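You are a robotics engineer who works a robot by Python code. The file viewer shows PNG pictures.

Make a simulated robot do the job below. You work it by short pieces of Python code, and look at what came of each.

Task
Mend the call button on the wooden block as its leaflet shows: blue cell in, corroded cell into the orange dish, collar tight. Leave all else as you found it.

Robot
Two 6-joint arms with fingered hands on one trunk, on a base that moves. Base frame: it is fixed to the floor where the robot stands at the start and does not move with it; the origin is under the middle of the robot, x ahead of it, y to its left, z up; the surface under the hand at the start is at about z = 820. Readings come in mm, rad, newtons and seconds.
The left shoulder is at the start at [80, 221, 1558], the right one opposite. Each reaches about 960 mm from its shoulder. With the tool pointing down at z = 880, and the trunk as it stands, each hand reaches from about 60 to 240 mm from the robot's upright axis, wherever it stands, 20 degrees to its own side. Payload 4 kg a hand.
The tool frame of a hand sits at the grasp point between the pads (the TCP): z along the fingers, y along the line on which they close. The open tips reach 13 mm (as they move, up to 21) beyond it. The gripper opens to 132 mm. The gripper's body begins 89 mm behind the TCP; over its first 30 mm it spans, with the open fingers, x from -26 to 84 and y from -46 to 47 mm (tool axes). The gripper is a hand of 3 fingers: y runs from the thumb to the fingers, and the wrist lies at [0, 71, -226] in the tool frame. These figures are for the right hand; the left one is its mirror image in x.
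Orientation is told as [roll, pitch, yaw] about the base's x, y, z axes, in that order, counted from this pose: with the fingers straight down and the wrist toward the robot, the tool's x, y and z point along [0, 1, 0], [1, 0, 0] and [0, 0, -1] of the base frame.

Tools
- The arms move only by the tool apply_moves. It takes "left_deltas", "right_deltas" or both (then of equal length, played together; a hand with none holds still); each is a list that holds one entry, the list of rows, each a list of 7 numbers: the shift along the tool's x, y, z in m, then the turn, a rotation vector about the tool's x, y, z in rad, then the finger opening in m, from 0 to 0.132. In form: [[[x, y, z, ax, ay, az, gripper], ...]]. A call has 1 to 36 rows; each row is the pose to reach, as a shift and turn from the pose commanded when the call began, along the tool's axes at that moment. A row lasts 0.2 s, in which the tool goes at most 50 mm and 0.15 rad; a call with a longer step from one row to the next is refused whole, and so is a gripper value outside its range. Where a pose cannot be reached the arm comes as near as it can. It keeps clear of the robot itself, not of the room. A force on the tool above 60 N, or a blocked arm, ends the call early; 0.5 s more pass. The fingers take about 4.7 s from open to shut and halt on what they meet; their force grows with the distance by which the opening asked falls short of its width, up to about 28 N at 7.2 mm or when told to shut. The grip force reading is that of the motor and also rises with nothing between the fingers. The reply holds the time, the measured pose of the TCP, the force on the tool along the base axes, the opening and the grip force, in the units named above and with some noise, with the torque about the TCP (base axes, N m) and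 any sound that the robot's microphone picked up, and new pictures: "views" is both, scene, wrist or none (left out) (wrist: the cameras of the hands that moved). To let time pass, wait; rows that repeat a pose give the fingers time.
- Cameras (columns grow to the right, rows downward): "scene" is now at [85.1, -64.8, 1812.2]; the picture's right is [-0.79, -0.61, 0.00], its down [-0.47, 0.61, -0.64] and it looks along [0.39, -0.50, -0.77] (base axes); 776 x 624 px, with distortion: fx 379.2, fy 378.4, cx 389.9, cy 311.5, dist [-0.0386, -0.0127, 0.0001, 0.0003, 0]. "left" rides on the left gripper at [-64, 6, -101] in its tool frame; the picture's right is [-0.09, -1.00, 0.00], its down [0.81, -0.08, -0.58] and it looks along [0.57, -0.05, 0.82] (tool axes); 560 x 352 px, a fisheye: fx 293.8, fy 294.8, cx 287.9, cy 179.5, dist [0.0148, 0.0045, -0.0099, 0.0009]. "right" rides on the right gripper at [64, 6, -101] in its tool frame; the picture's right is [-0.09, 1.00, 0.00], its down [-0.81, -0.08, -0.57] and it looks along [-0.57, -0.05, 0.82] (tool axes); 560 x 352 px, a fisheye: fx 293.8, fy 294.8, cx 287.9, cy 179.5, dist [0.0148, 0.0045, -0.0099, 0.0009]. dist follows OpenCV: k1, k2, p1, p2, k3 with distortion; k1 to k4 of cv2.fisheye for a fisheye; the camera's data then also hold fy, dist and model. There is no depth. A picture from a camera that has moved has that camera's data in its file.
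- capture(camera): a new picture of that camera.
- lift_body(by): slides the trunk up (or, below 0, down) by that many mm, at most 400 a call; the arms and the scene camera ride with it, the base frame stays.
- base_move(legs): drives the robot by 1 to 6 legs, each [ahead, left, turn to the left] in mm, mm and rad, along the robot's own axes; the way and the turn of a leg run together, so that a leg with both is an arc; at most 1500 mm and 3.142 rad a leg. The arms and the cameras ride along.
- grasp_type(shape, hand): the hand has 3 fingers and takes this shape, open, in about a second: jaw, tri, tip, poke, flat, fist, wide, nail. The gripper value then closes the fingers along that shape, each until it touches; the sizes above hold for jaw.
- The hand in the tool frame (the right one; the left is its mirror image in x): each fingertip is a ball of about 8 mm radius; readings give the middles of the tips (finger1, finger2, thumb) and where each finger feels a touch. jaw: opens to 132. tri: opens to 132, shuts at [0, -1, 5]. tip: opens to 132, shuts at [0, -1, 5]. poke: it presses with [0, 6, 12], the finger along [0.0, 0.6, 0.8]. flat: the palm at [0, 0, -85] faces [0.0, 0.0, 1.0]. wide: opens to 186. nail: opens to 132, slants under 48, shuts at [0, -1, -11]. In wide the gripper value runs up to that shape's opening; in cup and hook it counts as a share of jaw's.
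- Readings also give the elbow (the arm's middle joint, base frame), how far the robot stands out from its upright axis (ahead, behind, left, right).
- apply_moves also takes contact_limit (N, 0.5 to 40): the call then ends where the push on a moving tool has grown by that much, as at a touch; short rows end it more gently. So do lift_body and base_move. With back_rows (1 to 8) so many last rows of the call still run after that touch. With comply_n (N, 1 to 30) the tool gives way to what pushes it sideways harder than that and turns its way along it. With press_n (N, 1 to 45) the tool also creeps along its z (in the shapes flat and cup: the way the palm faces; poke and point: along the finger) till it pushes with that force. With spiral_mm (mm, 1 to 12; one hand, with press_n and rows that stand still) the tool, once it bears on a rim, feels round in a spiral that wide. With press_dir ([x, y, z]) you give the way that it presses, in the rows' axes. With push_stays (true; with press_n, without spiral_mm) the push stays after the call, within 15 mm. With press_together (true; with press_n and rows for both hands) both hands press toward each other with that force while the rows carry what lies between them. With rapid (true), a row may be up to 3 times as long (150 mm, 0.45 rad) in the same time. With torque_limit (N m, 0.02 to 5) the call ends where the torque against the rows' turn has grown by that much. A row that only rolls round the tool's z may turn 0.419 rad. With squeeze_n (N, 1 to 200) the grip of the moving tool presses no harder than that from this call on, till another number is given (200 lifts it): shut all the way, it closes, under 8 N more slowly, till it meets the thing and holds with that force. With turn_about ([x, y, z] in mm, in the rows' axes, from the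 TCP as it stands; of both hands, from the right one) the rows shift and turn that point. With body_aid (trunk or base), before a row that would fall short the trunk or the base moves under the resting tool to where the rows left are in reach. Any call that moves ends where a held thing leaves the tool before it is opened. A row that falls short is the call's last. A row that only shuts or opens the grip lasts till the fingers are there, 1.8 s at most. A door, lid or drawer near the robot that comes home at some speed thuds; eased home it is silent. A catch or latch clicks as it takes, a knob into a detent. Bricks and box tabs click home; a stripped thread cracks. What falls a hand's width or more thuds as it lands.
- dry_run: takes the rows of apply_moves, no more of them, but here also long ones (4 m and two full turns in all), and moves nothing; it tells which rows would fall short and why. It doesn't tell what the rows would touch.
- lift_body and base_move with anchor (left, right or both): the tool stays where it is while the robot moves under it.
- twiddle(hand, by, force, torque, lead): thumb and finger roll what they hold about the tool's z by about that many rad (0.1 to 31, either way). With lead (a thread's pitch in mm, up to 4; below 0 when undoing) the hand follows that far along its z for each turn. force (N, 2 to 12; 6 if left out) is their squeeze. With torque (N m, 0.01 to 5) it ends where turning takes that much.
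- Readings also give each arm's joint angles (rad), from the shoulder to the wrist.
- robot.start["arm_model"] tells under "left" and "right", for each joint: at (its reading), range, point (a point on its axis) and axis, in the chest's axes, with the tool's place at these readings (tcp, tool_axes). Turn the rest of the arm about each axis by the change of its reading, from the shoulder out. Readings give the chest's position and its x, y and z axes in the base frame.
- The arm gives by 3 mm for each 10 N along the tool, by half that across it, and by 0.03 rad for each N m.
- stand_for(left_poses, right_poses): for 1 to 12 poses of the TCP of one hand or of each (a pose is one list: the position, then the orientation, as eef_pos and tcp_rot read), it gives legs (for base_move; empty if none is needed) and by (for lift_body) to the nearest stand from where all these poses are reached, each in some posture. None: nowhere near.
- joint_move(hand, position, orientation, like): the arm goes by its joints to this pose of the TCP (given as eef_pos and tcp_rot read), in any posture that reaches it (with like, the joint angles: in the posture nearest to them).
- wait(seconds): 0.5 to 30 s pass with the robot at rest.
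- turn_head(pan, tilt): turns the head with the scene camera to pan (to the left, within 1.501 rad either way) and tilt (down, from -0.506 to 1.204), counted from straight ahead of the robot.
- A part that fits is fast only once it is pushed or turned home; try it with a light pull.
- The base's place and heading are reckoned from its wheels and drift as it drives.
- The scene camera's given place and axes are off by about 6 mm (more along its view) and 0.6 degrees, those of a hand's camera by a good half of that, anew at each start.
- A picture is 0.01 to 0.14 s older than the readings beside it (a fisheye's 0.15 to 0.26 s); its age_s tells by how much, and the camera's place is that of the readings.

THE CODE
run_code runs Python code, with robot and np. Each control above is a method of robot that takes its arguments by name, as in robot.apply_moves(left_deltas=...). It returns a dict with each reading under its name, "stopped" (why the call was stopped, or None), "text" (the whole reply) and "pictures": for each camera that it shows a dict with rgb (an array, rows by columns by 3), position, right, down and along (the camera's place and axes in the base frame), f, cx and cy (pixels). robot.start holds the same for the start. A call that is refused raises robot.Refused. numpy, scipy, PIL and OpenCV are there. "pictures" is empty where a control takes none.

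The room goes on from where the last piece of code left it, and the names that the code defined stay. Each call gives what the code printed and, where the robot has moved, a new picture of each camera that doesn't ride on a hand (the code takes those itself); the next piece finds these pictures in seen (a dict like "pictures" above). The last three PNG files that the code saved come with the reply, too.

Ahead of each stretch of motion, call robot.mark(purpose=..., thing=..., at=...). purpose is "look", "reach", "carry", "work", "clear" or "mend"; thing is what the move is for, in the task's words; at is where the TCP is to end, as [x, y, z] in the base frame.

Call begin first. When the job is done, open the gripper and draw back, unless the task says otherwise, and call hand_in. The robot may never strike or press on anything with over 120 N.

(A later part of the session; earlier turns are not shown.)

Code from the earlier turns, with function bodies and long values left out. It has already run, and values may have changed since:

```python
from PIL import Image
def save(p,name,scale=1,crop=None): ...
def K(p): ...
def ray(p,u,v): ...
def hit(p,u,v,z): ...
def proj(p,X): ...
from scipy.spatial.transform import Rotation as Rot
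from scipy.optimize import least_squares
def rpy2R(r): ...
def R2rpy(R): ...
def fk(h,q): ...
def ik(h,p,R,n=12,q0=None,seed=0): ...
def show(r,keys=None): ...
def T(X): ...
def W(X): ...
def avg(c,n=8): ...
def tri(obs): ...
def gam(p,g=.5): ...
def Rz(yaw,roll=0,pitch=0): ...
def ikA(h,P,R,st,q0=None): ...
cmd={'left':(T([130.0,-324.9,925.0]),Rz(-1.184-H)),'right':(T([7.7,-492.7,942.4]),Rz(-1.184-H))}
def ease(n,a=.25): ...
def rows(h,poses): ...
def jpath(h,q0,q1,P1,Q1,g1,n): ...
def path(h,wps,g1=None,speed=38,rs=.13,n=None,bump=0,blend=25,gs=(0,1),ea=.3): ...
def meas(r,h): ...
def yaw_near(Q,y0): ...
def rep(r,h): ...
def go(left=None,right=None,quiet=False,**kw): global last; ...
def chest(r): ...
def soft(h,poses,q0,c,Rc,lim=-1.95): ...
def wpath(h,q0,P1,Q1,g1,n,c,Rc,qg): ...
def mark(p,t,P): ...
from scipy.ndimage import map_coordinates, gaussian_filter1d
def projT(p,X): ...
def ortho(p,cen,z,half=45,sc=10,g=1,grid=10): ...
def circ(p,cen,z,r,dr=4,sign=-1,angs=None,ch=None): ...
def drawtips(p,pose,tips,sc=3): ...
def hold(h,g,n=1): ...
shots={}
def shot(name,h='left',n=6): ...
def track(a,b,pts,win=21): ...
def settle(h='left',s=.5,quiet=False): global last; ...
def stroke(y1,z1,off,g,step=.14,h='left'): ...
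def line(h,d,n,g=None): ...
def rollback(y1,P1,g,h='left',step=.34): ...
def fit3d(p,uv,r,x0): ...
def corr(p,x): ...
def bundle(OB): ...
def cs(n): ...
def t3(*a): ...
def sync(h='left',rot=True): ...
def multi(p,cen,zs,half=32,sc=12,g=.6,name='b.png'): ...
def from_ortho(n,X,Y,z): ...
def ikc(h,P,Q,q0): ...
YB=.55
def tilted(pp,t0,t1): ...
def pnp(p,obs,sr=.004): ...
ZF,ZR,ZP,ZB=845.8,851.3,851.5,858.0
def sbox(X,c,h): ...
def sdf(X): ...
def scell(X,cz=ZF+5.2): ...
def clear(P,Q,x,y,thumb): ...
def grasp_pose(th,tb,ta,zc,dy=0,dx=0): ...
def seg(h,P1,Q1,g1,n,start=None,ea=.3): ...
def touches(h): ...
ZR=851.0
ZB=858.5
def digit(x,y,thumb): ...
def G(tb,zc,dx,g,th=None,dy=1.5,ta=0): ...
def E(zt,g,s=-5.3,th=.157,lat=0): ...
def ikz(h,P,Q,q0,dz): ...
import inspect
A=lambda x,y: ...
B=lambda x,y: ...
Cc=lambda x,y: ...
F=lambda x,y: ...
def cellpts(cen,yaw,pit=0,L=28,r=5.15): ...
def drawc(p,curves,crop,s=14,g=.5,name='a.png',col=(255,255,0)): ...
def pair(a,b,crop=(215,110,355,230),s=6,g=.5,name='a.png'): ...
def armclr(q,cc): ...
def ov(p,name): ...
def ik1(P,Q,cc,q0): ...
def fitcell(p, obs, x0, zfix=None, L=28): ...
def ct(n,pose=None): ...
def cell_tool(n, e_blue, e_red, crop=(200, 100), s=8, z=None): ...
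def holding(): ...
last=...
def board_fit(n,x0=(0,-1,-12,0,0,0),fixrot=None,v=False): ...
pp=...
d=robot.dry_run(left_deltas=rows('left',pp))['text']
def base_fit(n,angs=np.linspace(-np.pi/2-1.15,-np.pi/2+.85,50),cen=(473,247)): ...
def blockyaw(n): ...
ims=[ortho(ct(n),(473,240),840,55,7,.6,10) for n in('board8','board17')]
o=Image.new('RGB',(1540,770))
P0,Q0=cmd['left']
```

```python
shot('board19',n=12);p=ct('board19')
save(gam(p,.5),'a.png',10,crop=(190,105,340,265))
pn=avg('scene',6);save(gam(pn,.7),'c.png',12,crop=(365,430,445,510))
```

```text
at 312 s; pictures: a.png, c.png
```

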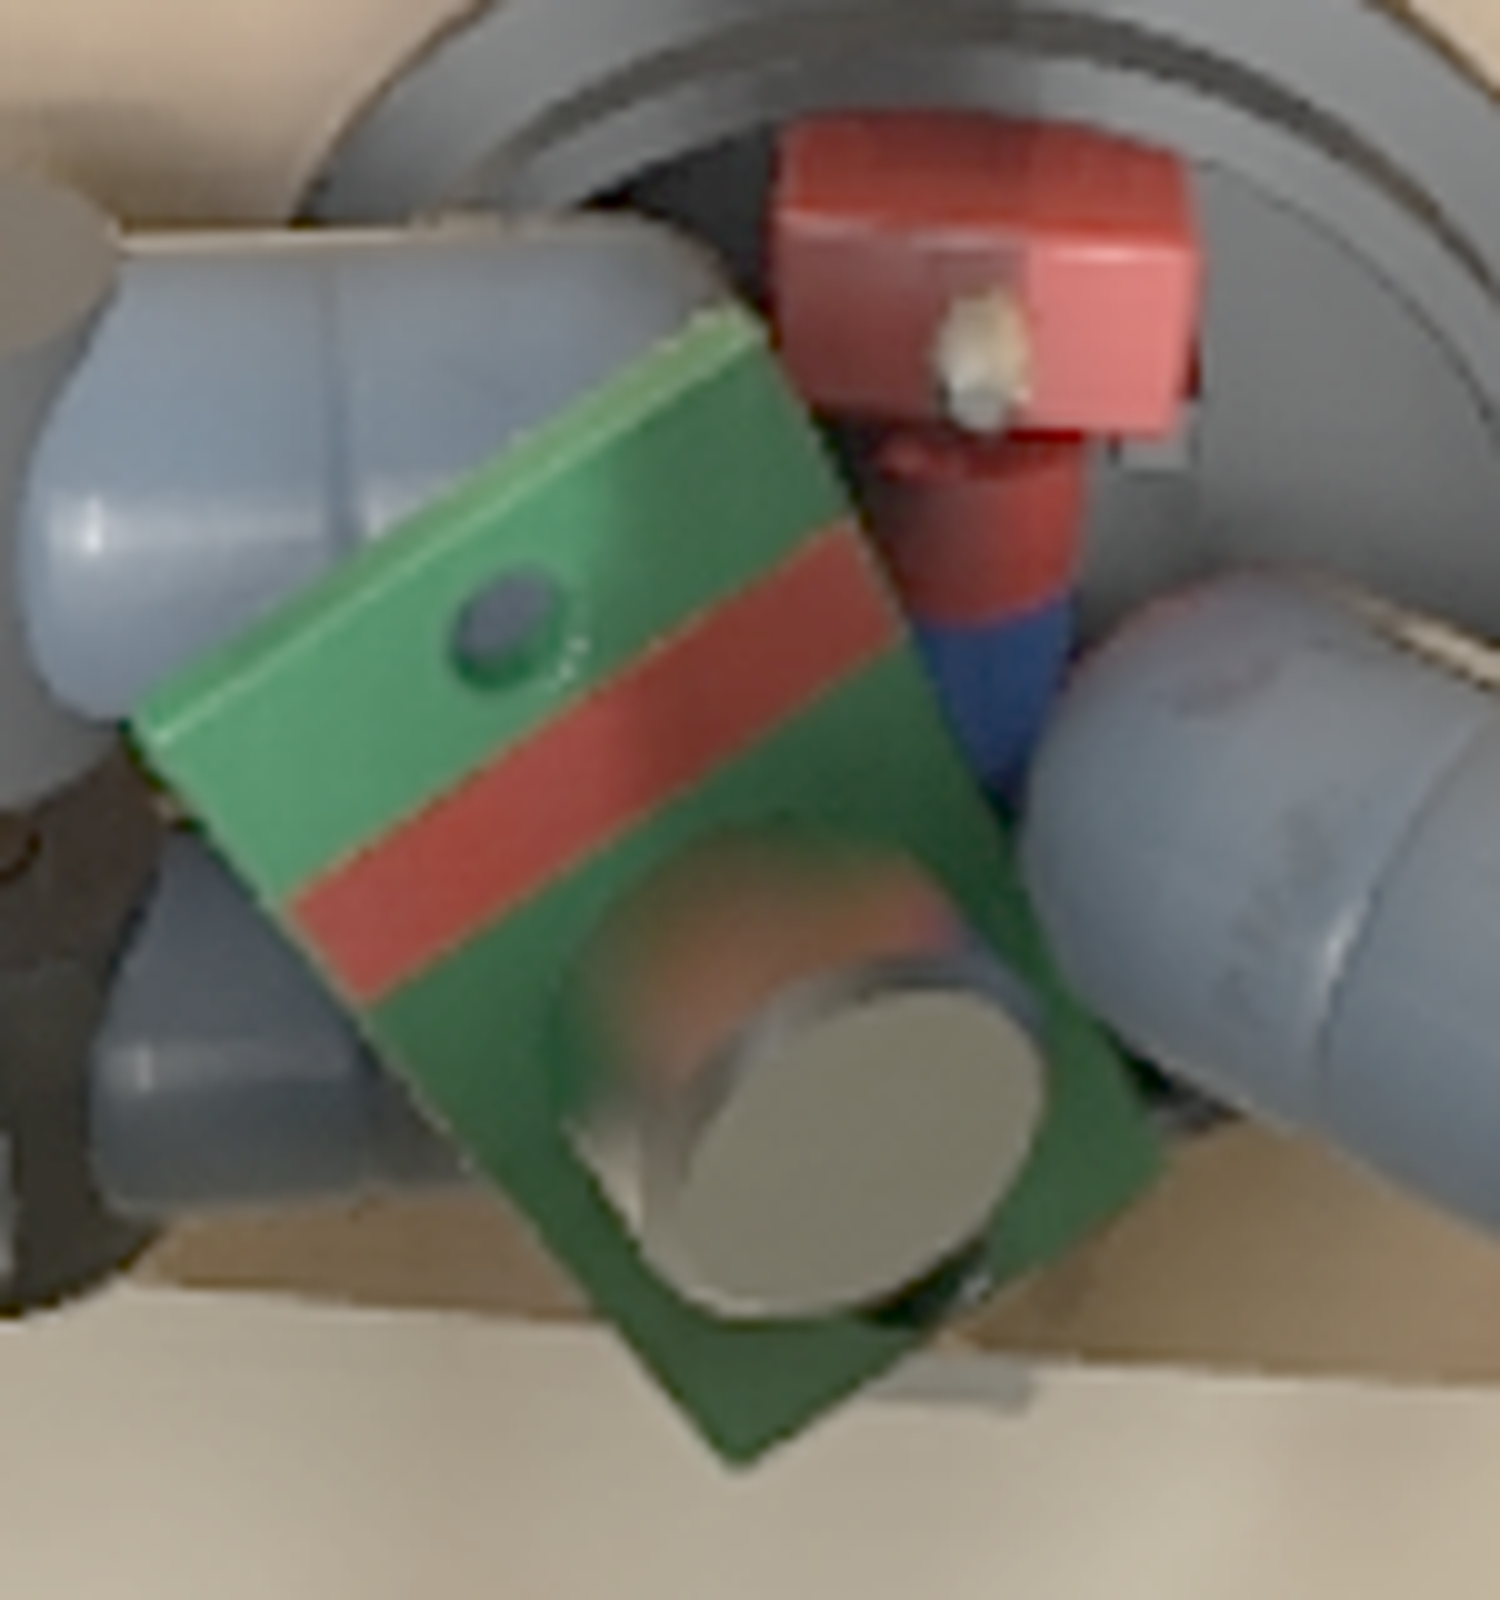

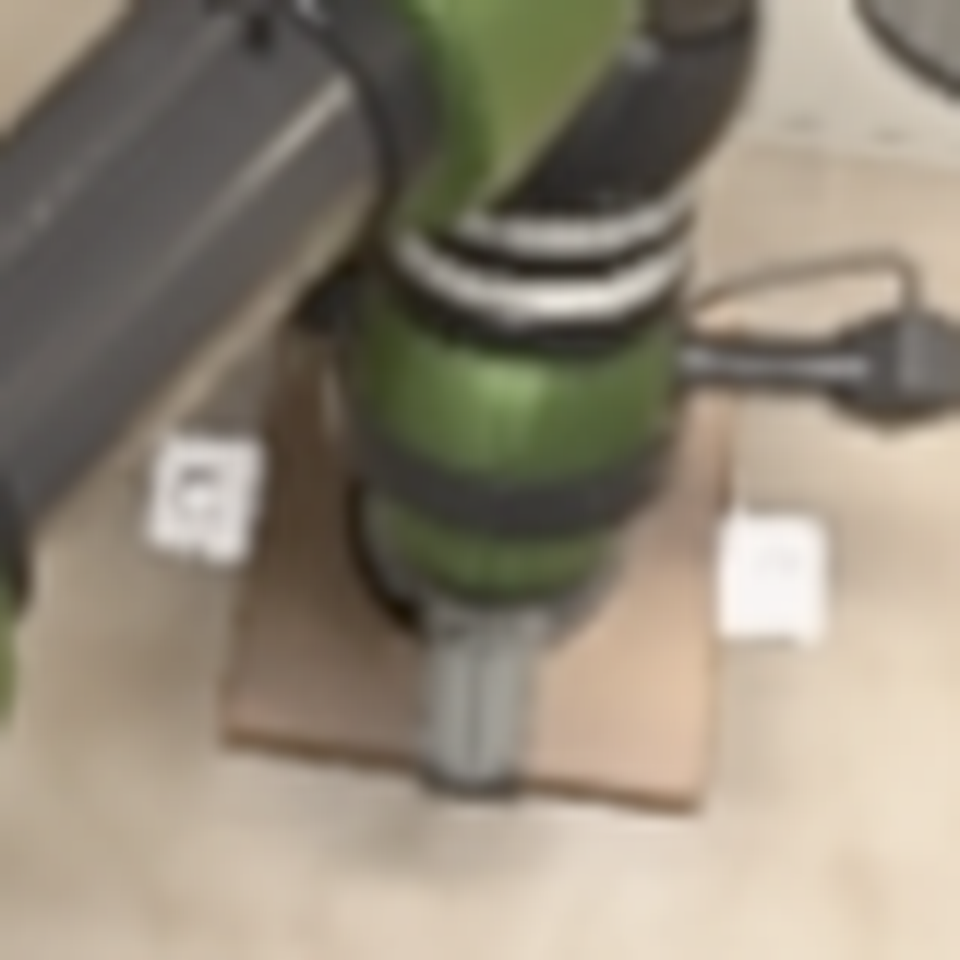

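```python
def pnp(p,obj,px,x0):
    obj=np.array(obj,float)
    s=least_squares(lambda x:(projT(p,obj@Rot.from_rotvec(x[3:]).as_matrix().T+x[:3])-px).ravel(),x0)
    return s.x[:3],Rot.from_rotvec(s.x[3:]).as_matrix(),s.fun.round(1)
# board frame: X across (+ toward the fingers), Y along (+ toward big hole), z up, origin top centre
obj=[(11,-22.5,0),(-11,-22.5,0),(11,22.5,0),(-11,22.5,0),(0,-18.5,0),(11,-14.8,0),(-11,-14.8,0),(11,-9.2,0),(-11,-9.2,0)]
px=np.array([(158,745),(768,333),(742,1478),(1175,1160),(520,634),(286,905),(850,517),(365,1010),(905,630)])/10+[190,105]-.5
t,R,e=pnp(p,obj,px,[484,252,870,0,0,.6]);C2=np.array([472.9,247.1,0]);print(t-C2,R.round(2),e)
for nm,x in(('big',(0,18.5,0)),('big bottom',(0,18.5,-2.5)),('small',(0,-18.5,0)),('c1',obj[0]),('c2',obj[1]),('c3',obj[2]),('c4',obj[3]),('knob top',(0,0,8.5))):print(nm,(t+R@x-C2).round(1))
# same fit on the seated reference
p8=ct('board8');px8=np.array([(345,207),(622,232),(329,625),(546,644),(482,263),(344,292),(606,316),(346,346),(598,371)])/4+[170,70]-.5
t8,R8,e8=pnp(p8,obj,px8,[474,247,861,0,0,0]);print(t8-[473.56,247.25,0],R8.round(3),e8)
```

```text
[  6.427   2.785 867.239] [[ 0.77 -0.41 -0.49]
 [ 0.44  0.9  -0.04]
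 [ 0.46 -0.18  0.87]] [ 0.4  0.1 -0.6  0.3 -0.3 -0.1  0.1  0.1 -0.1 -0.6 -0.2  0.1  0.1 -0.3
  0.1  0.3  0.6  0.2]
big [ -1.1  19.3 863.8]
big bottom [  0.1  19.4 861.6]
small [ 13.9 -13.8 870.7]
c1 [ 24.  -12.5 876.4]
c2 [  7.1 -22.2 866.4]
c3 [  5.8  27.8 868.1]
c4 [-11.2  18.  858.1]
knob top [  2.3   2.4 874.6]
[  0.563   0.201 861.393] [[ 1.     0.008  0.012]
 [-0.008  1.    -0.028]
 [-0.012  0.028  1.   ]] [ 1.  -0.5 -0.1 -0.1  0.3 -0.   0.2 -0.3 -0.3 -0.1  0.1 -0.3  0.2 -0.1
 -1.1  0.9 -0.3  0.5]
at 312 s; pictures: none, as the robot has not moved
```

```python
mark('mend','green board',(475,237,849))
P0,Q0=cmd['left']
pp=[(P0+np.array([1.2,-8,.9])*s,Q0,g) for s,g in zip([.08,.2,.35,.5,.65,.8,.92,1],[14.5,14.5,14.5,17.6,17.6,17.6,20.7,20.7])]
r=go(left=pp,contact_limit=8)
settle('left');shot('board20');pair('board19','board20',crop=(170,70,410,270),s=4,g=.55)
```

```text
left t 314.7 P [473.2 236.  848.8] rpy [-0.004  0.001 -0.004] F [-0.3  0.6  1. ] M [-0.04 -0.   -0.01] gap 22.0 gf 0.1 stop None
    left_touch : [[-9.9, 15.2, -3.3], None, None]
    left joints allow a turn about the tool's z of : [3.665, -2.269]
rest left [473.3 235.9 848.7] [-0.004  0.001 -0.004] Fm [0.2 0.3 1. ] M [ 0.    0.01 -0.02] gap 21.9 gf 0.1 [[-12.4, 19.2, -9.3], [12.0, 17.9, -11.6], [-0.2, -20.2, -11.6]] [('left_touch', [[-9.9, 14.3, -2.7], None, None])]
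at 315 s; pictures: scene, a.png
```

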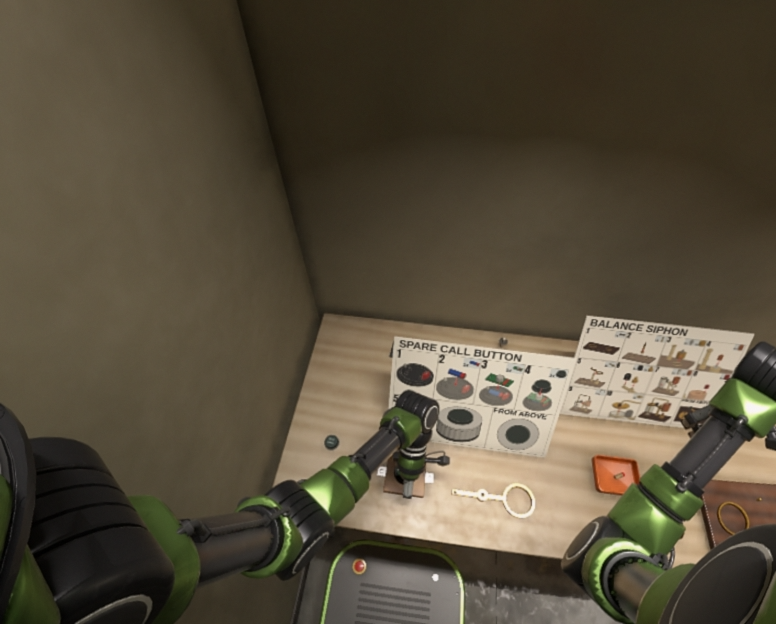

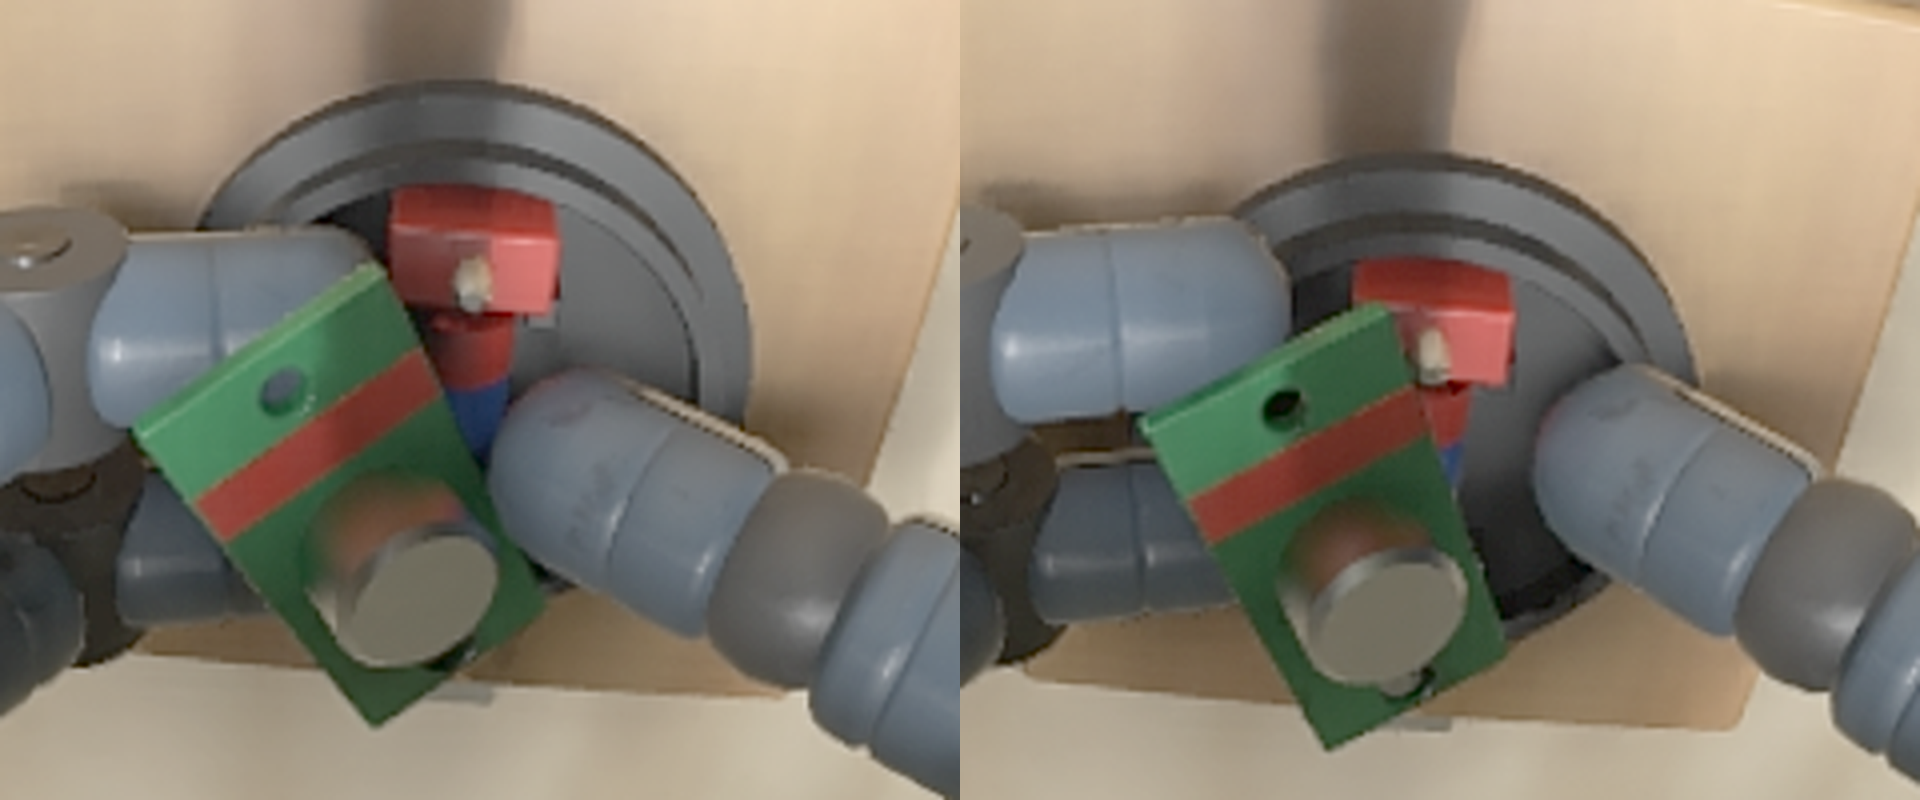

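```python
BW,BL,BT,S0_,S1_=11,22.5,2.5,-14.8,-9.2
def bfit(n,t,R,rads=(6,4,3,2.5),draw=None):
    p=ct(n);im=p['rgb'].astype(float);G=(im[...,1]-.5*(im[...,0]+im[...,2]))/(im.sum(2)+30);RG=(im[...,0]-im[...,1])/(im.sum(2)+30)
    x=np.r_[t,Rot.from_matrix(R).as_rotvec()];E=[]
    for s in np.r_[np.linspace(-21,-16,6),np.linspace(-7,21,16)]:E+=[((BW,s,0),(1,0,0),'G',-1),((-BW,s,0),(-1,0,0),'G',-1)]
    for s in np.linspace(-9,9,12):E+=[((s,BL,0),(0,1,0),'G',-1),((s,-BL,-BT),(0,-1,0),'G',-1),((s,S0_,0),(0,1,0),'R',1),((s,S1_,0),(0,1,0),'R',-1)]
    X=np.array([e[0] for e in E],float);Nn=np.array([e[1] for e in E],float)
    tr=lambda x,X:X@Rot.from_rotvec(x[3:]).as_matrix().T+x[:3]
    for rad in rads:
        uv=projT(p,tr(x,X));tg=projT(p,tr(x,X+np.cross(Nn,[0,0,1])))-uv;nn=np.c_[tg[:,1],-tg[:,0]];nn*=np.sign((nn*(projT(p,tr(x,X+Nn))-uv)).sum(1))[:,None];nn/=np.linalg.norm(nn,axis=1)[:,None]
        ss=np.arange(-rad-2,rad+2.01,.1);pts=[]
        for e,u,d in zip(E,uv,nn):
            q=u+ss[:,None]*d;gr=gaussian_filter1d(map_coordinates(G if e[2]=='G' else RG,[q[:,1],q[:,0]],order=1),6,order=1,mode='nearest')*e[3];gr[:20]=gr[-20:]=-9;pts.append(q[np.argmax(gr)])
        pts=np.array(pts);s=least_squares(lambda x:((projT(p,tr(x,X))-pts)*nn).sum(1),x,loss='cauchy',f_scale=.4);x=s.x
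    R=Rot.from_rotvec(x[3:]).as_matrix()
    if draw:drawc(p,[tr(x,np.array([(11,-22.5,0),(11,22.5,0),(-11,22.5,0),(-11,-22.5,0),(11,-22.5,0)]))],(180,80,400,270),s=7,name=draw)
    return x[:3],R
def bshow(t,R,cen): print('centre',(t-np.r_[cen,0]).round(1),'yaw',round(np.arctan2(-R[0,1],R[1,1]),3),'roll',round(np.arcsin(R[2,0]),3),'pitch',round(np.arcsin(R[2,1]),3),'big',(t+R@[0,18.5,0]-np.r_[cen,0]).round(1),'small',(t+R@[0,-18.5,0]-np.r_[cen,0]).round(1))
p=ct('board20');px=np.array([(1146,431),(1389,316),(1331,751),(1507,657),(1285,412),(1188,502),(1417,387),(1214,545),(1434,433)])-[960,0];px=px/4+[170,70]-.5
t,R,e=pnp(p,obj,px,[480,250,865,0,-.3,.4]);cb=base_fit('board20')[1];print(cb);bshow(t,R,cb)
t,R=bfit('board20',t,R,draw='a.png');bshow(t,R,cb)
P,Q=shots['board20']['pose'];print([(P+Q@x-np.r_[cb,0]).round(1) for x in last['left_fingertips']])
bshow(*bfit('board8',t8,R8),[473.56,247.25]);bshow(*bfit('board7',t8,R8),[474.22,246.59]);bshow(*bfit('board17',t8+[-1,-2,9],R8),[471.92,246.83])
```

```text
[472.72 245.74]
centre [  5.4   1.4 864.1] yaw 0.358 roll 0.389 pitch -0.074 big [ -1.1  18.6 862.7] small [ 11.9 -15.9 865.4]
centre [  5.5   0.2 865.3] yaw 0.361 roll 0.405 pitch -0.092 big [ -1.   17.4 863.6] small [ 12. -17. 867.]
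[array([ 19.7, -22.3, 858. ]), array([ 18.5,   2.1, 860.2]), array([-19.7,  -9.9, 860.3])]
centre [  0.7  -0.9 863.1] yaw 0.001 roll -0.041 pitch 0.008 big [  0.6  17.6 863.3] small [  0.7 -19.4 863. ]
centre [  0.2  -0.9 862.3] yaw -0.006 roll -0.01 pitch 0.011 big [  0.3  17.6 862.5] small [  0.1 -19.4 862.1]
centre [  1.2  -2.1 872.4] yaw -0.018 roll 0.032 pitch -0.002 big [  1.6  16.4 872.4] small [  0.9 -20.6 872.4]
at 315 s; pictures: a.png
```

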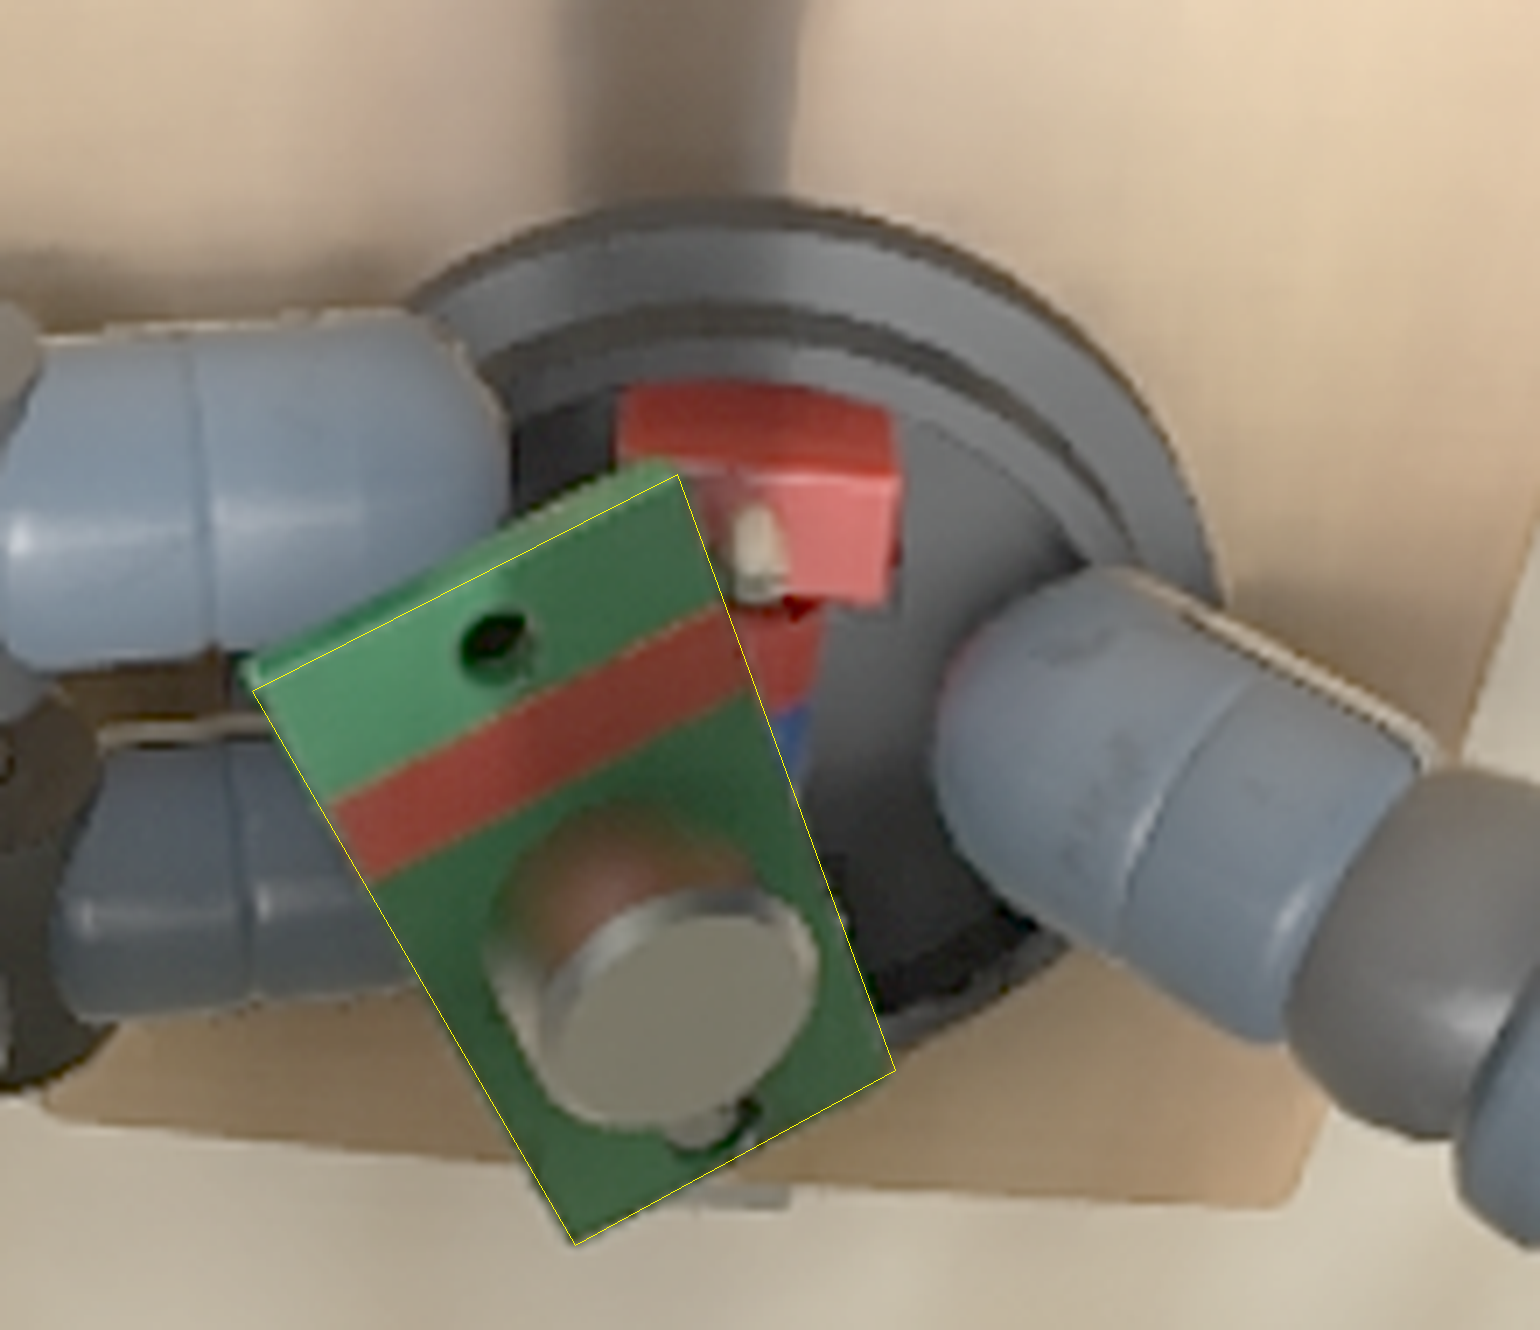

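```python
P0,Q0=cmd['left']
pp=[(P0+np.array([10,0,0])*s+np.array([0,-1.8,.8])*min(1,s*4),Q0,g) for s,g in zip(ease(8,.25),[24,24,24,28,28,28,32,32])]
r=go(left=pp,contact_limit=6)
settle('left');shot('board21');pair('board20','board21',crop=(170,70,410,270),s=4,g=.55)
```

```text
left t 317.1 P [482.4 234.9 848.1] rpy [-0.004  0.001 -0.004] F [-0.4 -0.6  0.2] M [0.02 0.02 0.01] gap 31.3 gf 0.0 stop None
    left_touch : [None, None, [-4.3, -18.3, -9.2]]
    left joints allow a turn about the tool's z of : [3.665, -2.269]
rest left [482.7 234.9 848.1] [-0.004  0.001 -0.004] Fm [-0.9 -0.4  0.2] M [0.03 0.02 0.03] gap 31.4 gf 0.1 [[-12.1, 23.9, -11.1], [12.0, 24.3, -11.2], [0.1, -25.6, -12.0]] [('left_touch', [None, None, [-3.8, -17.1, -8.7]])]
at 318 s; pictures: scene, a.png
```

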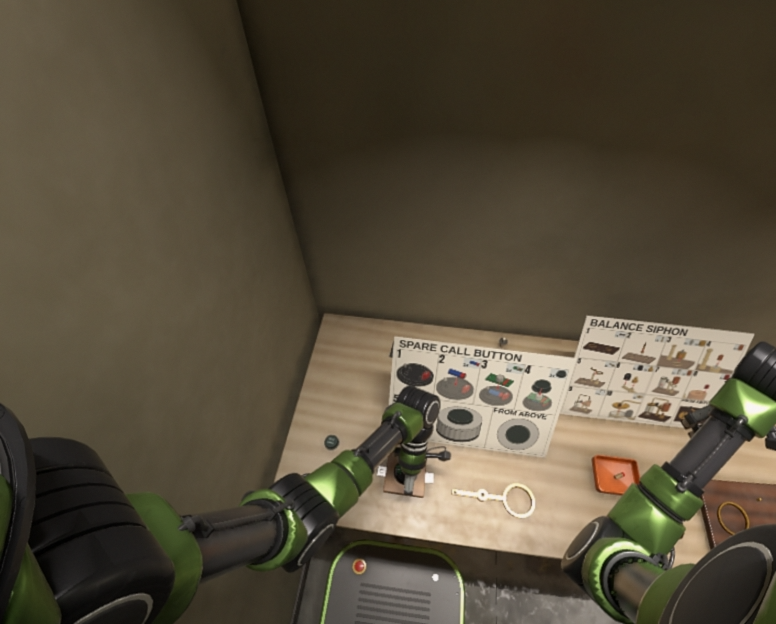

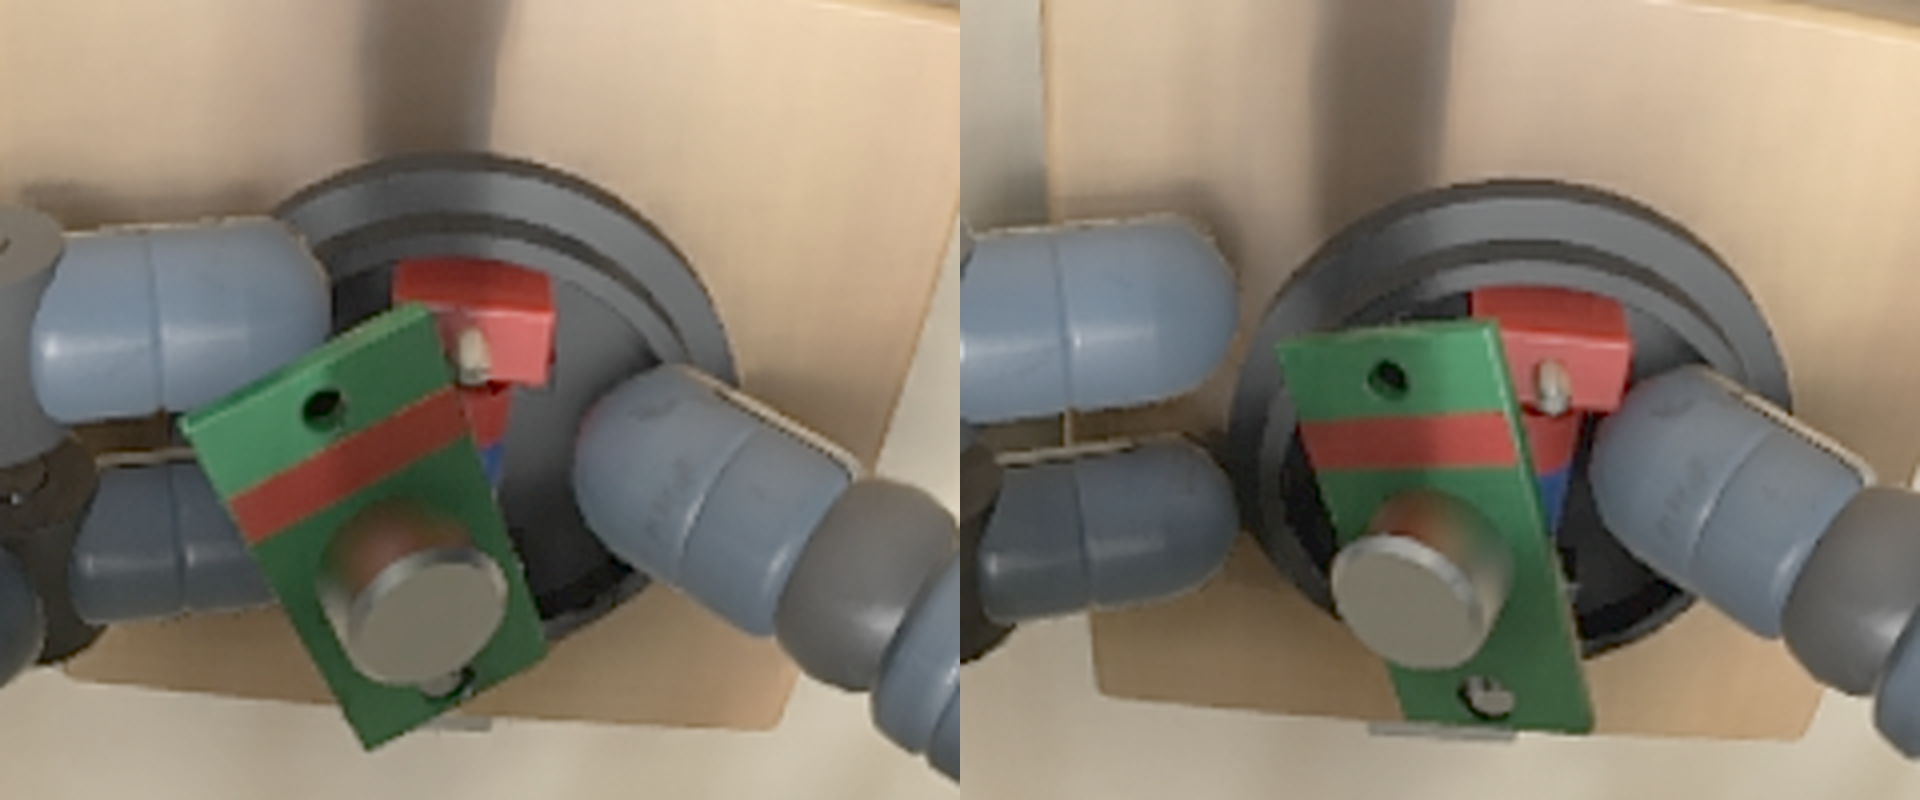

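```python
p=ct('board21');px=np.array([(1279,349),(1486,330),(1406,721),(1582,735),(1388,380),(1299,425),(1506,412),(1313,472),(1519,465)])-[960,0];px=px/4+[170,70]-.5
t,R,e=pnp(p,obj,px,[480,250,862,0,.3,.4]);cb=base_fit('board21')[1];print(cb,e);bshow(t,R,cb)
t2,R2=bfit('board21',t,R,draw='a.png');bshow(t2,R2,cb)
for x in obj[:4]:print((t+R@x-np.r_[cb,0]).round(1))
P,Q=shots['board21']['pose'];print([(P+Q@x-np.r_[cb,0]).round(1) for x in last['left_fingertips']])
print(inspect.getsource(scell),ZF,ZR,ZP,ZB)
```

```text
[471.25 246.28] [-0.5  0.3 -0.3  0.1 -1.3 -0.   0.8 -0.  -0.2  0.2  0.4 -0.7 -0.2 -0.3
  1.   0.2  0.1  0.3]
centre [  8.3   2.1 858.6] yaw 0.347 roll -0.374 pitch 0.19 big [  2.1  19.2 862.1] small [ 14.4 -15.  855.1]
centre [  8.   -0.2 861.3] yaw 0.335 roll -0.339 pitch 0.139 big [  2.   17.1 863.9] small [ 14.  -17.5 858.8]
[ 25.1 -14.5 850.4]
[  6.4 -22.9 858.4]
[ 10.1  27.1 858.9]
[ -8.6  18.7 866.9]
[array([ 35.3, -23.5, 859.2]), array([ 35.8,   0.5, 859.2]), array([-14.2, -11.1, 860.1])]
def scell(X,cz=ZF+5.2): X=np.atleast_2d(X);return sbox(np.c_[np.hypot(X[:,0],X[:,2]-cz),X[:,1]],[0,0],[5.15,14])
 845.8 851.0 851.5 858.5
at 318 s; pictures: a.png
```

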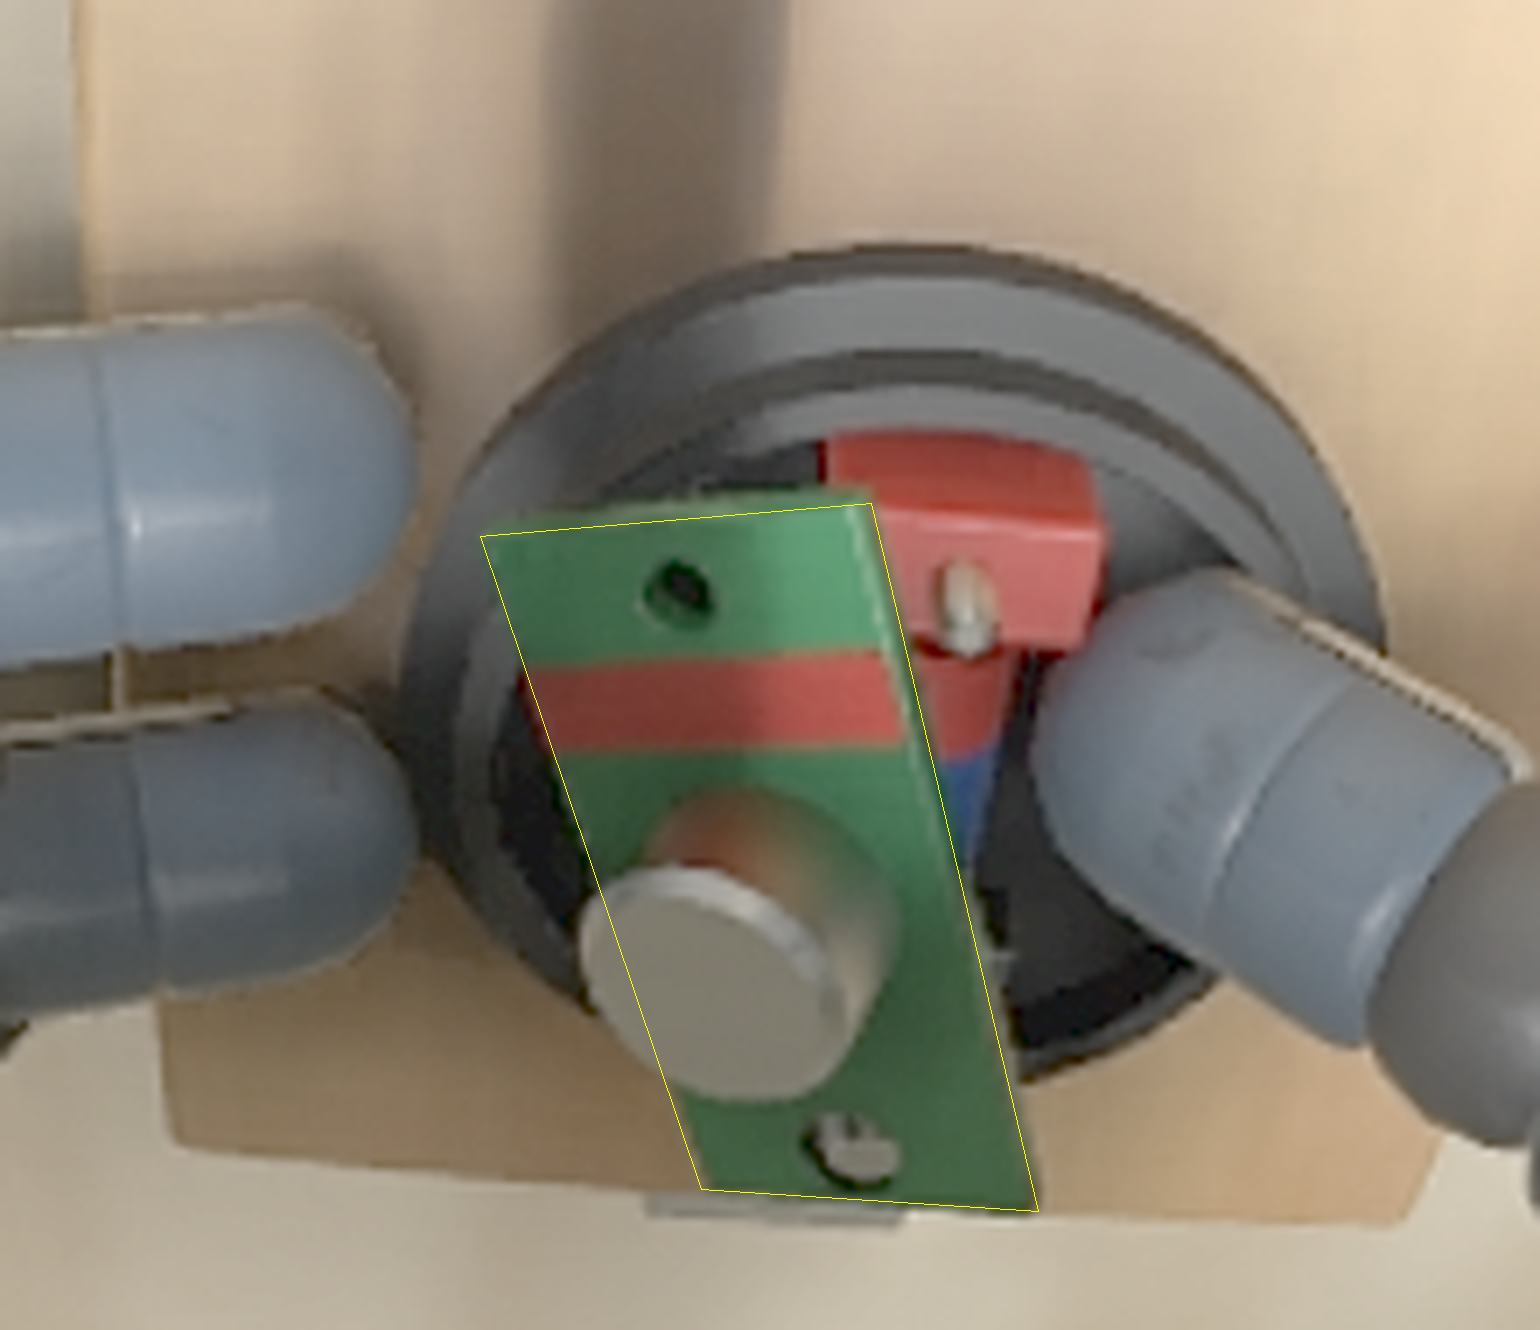

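```python
mark('mend','green board',(469,235,859))
P0,Q0=cmd['left']
wp=[(-1.5,0,1.5),(-4,.2,4.8),(-7,.2,6.3),(-9.1,.2,6.9),(-10.3,.2,8.3),(-11.5,.2,9.7),(-12.7,.2,10.8),(-13.7,.2,10.9)]
r=go(left=[(P0+np.array(w),Q0,32) for w in wp],contact_limit=2.5)
settle('left');shot('board22');pair('board21','board22',crop=(170,70,410,270),s=4,g=.55)
```

```text
left t 319.9 P [468.8 233.8 859. ] rpy [-0.004  0.001 -0.004] F [-0.6 -0.1 -0.1] M [0.02 0.   0.02] gap 31.3 gf 0.0 stop None
    left joints allow a turn about the tool's z of : [3.665, -2.269]
rest left [469.  233.7 858.9] [-0.004  0.001 -0.004] Fm [-0.2  0.   0.2] M [-0.02  0.01 -0.01] gap 31.3 gf 0.0 [[-12.1, 23.9, -11.1], [12.0, 24.3, -11.2], [0.1, -25.6, -12.0]] []
at 320 s; pictures: scene, a.png
```

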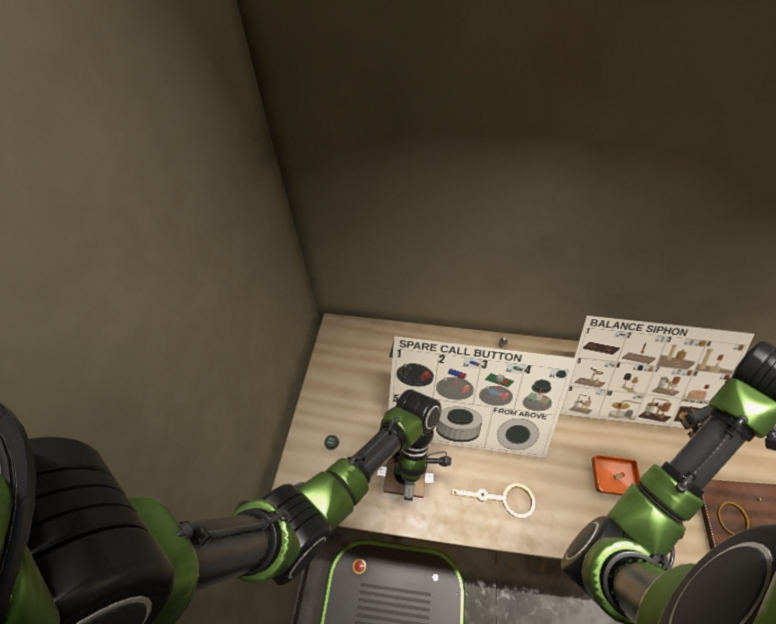

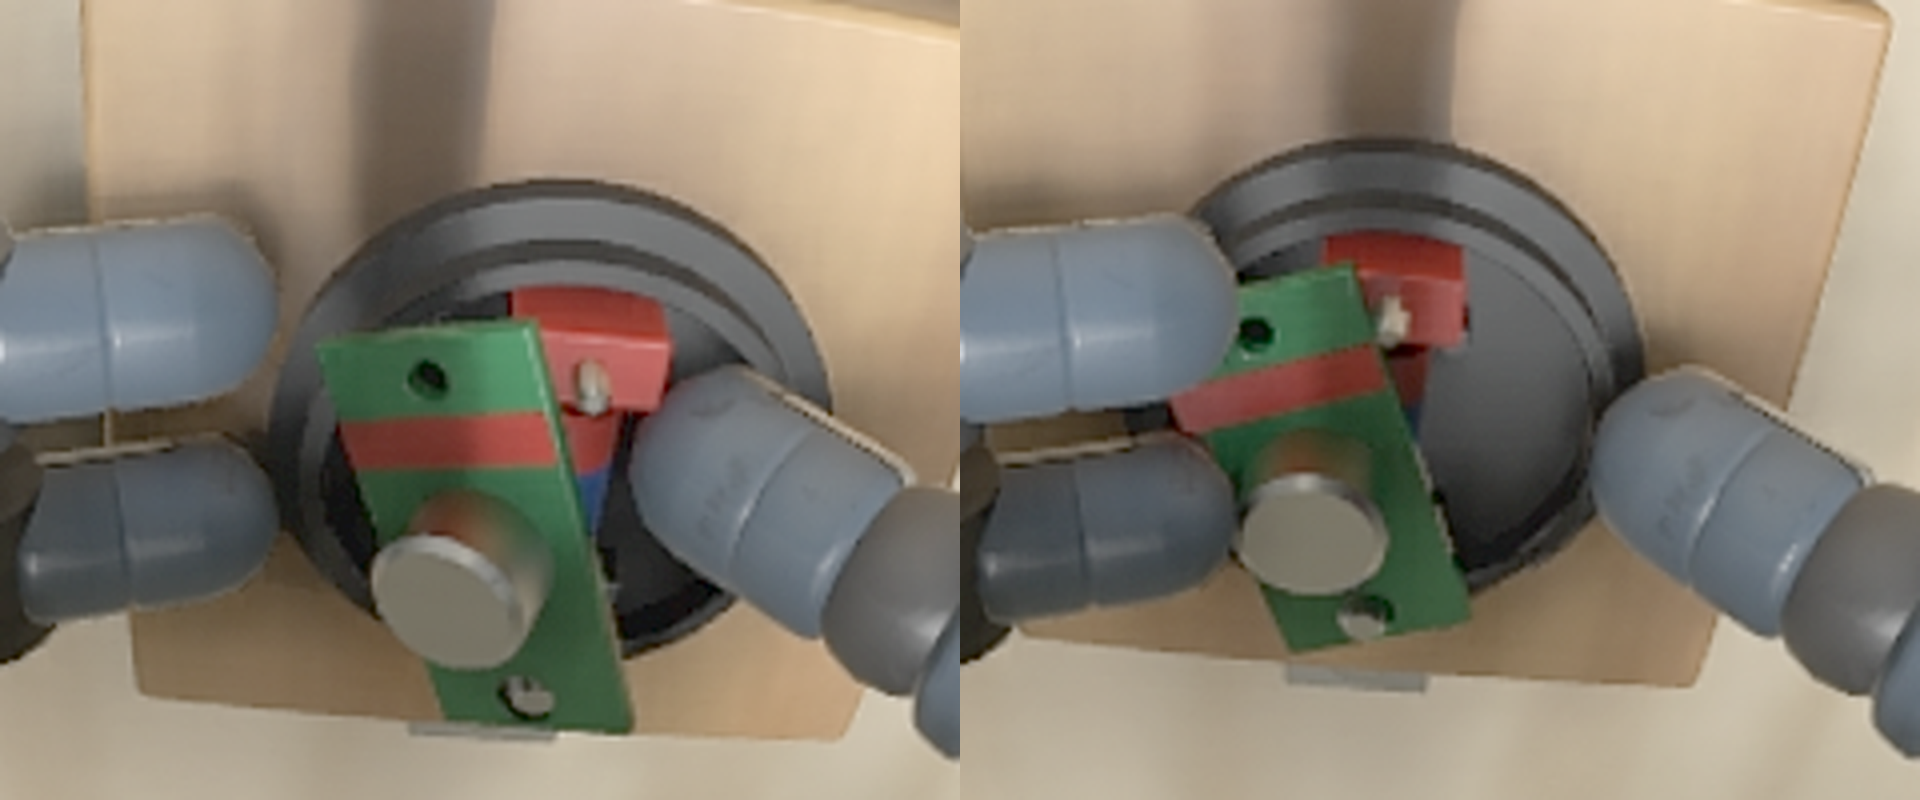

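```python
cb=base_fit('board22',angs=np.linspace(-np.pi/2-1.3,-np.pi/2+.7,50),cen=(472,246))[1];print(cb)
t2,R2=bfit('board22',np.r_[cb+[6.3,.5],861.5],Rot.from_rotvec([0,0,.36]).as_matrix(),draw='a.png');bshow(t2,R2,cb)
P,Q=shots['board22']['pose'];print([(P+Q@x-np.r_[cb,0]).round(1) for x in last['left_fingertips']])
multi(ct('board22'),cb+[5,0],[861,870.3],half=32,sc=12,g=.55)
```

```text
[472.13 246.16]
centre [  6.2   1.7 859.2] yaw 0.356 roll -0.009 pitch 0.037 big [ -0.3  19.  859.9] small [ 12.6 -15.7 858.5]
[array([ 20.8, -24.6, 870. ]), array([ 21.3,  -0.5, 870. ]), array([-28.7, -12.2, 870.9])]
at 320 s; pictures: a.png, b.png
```

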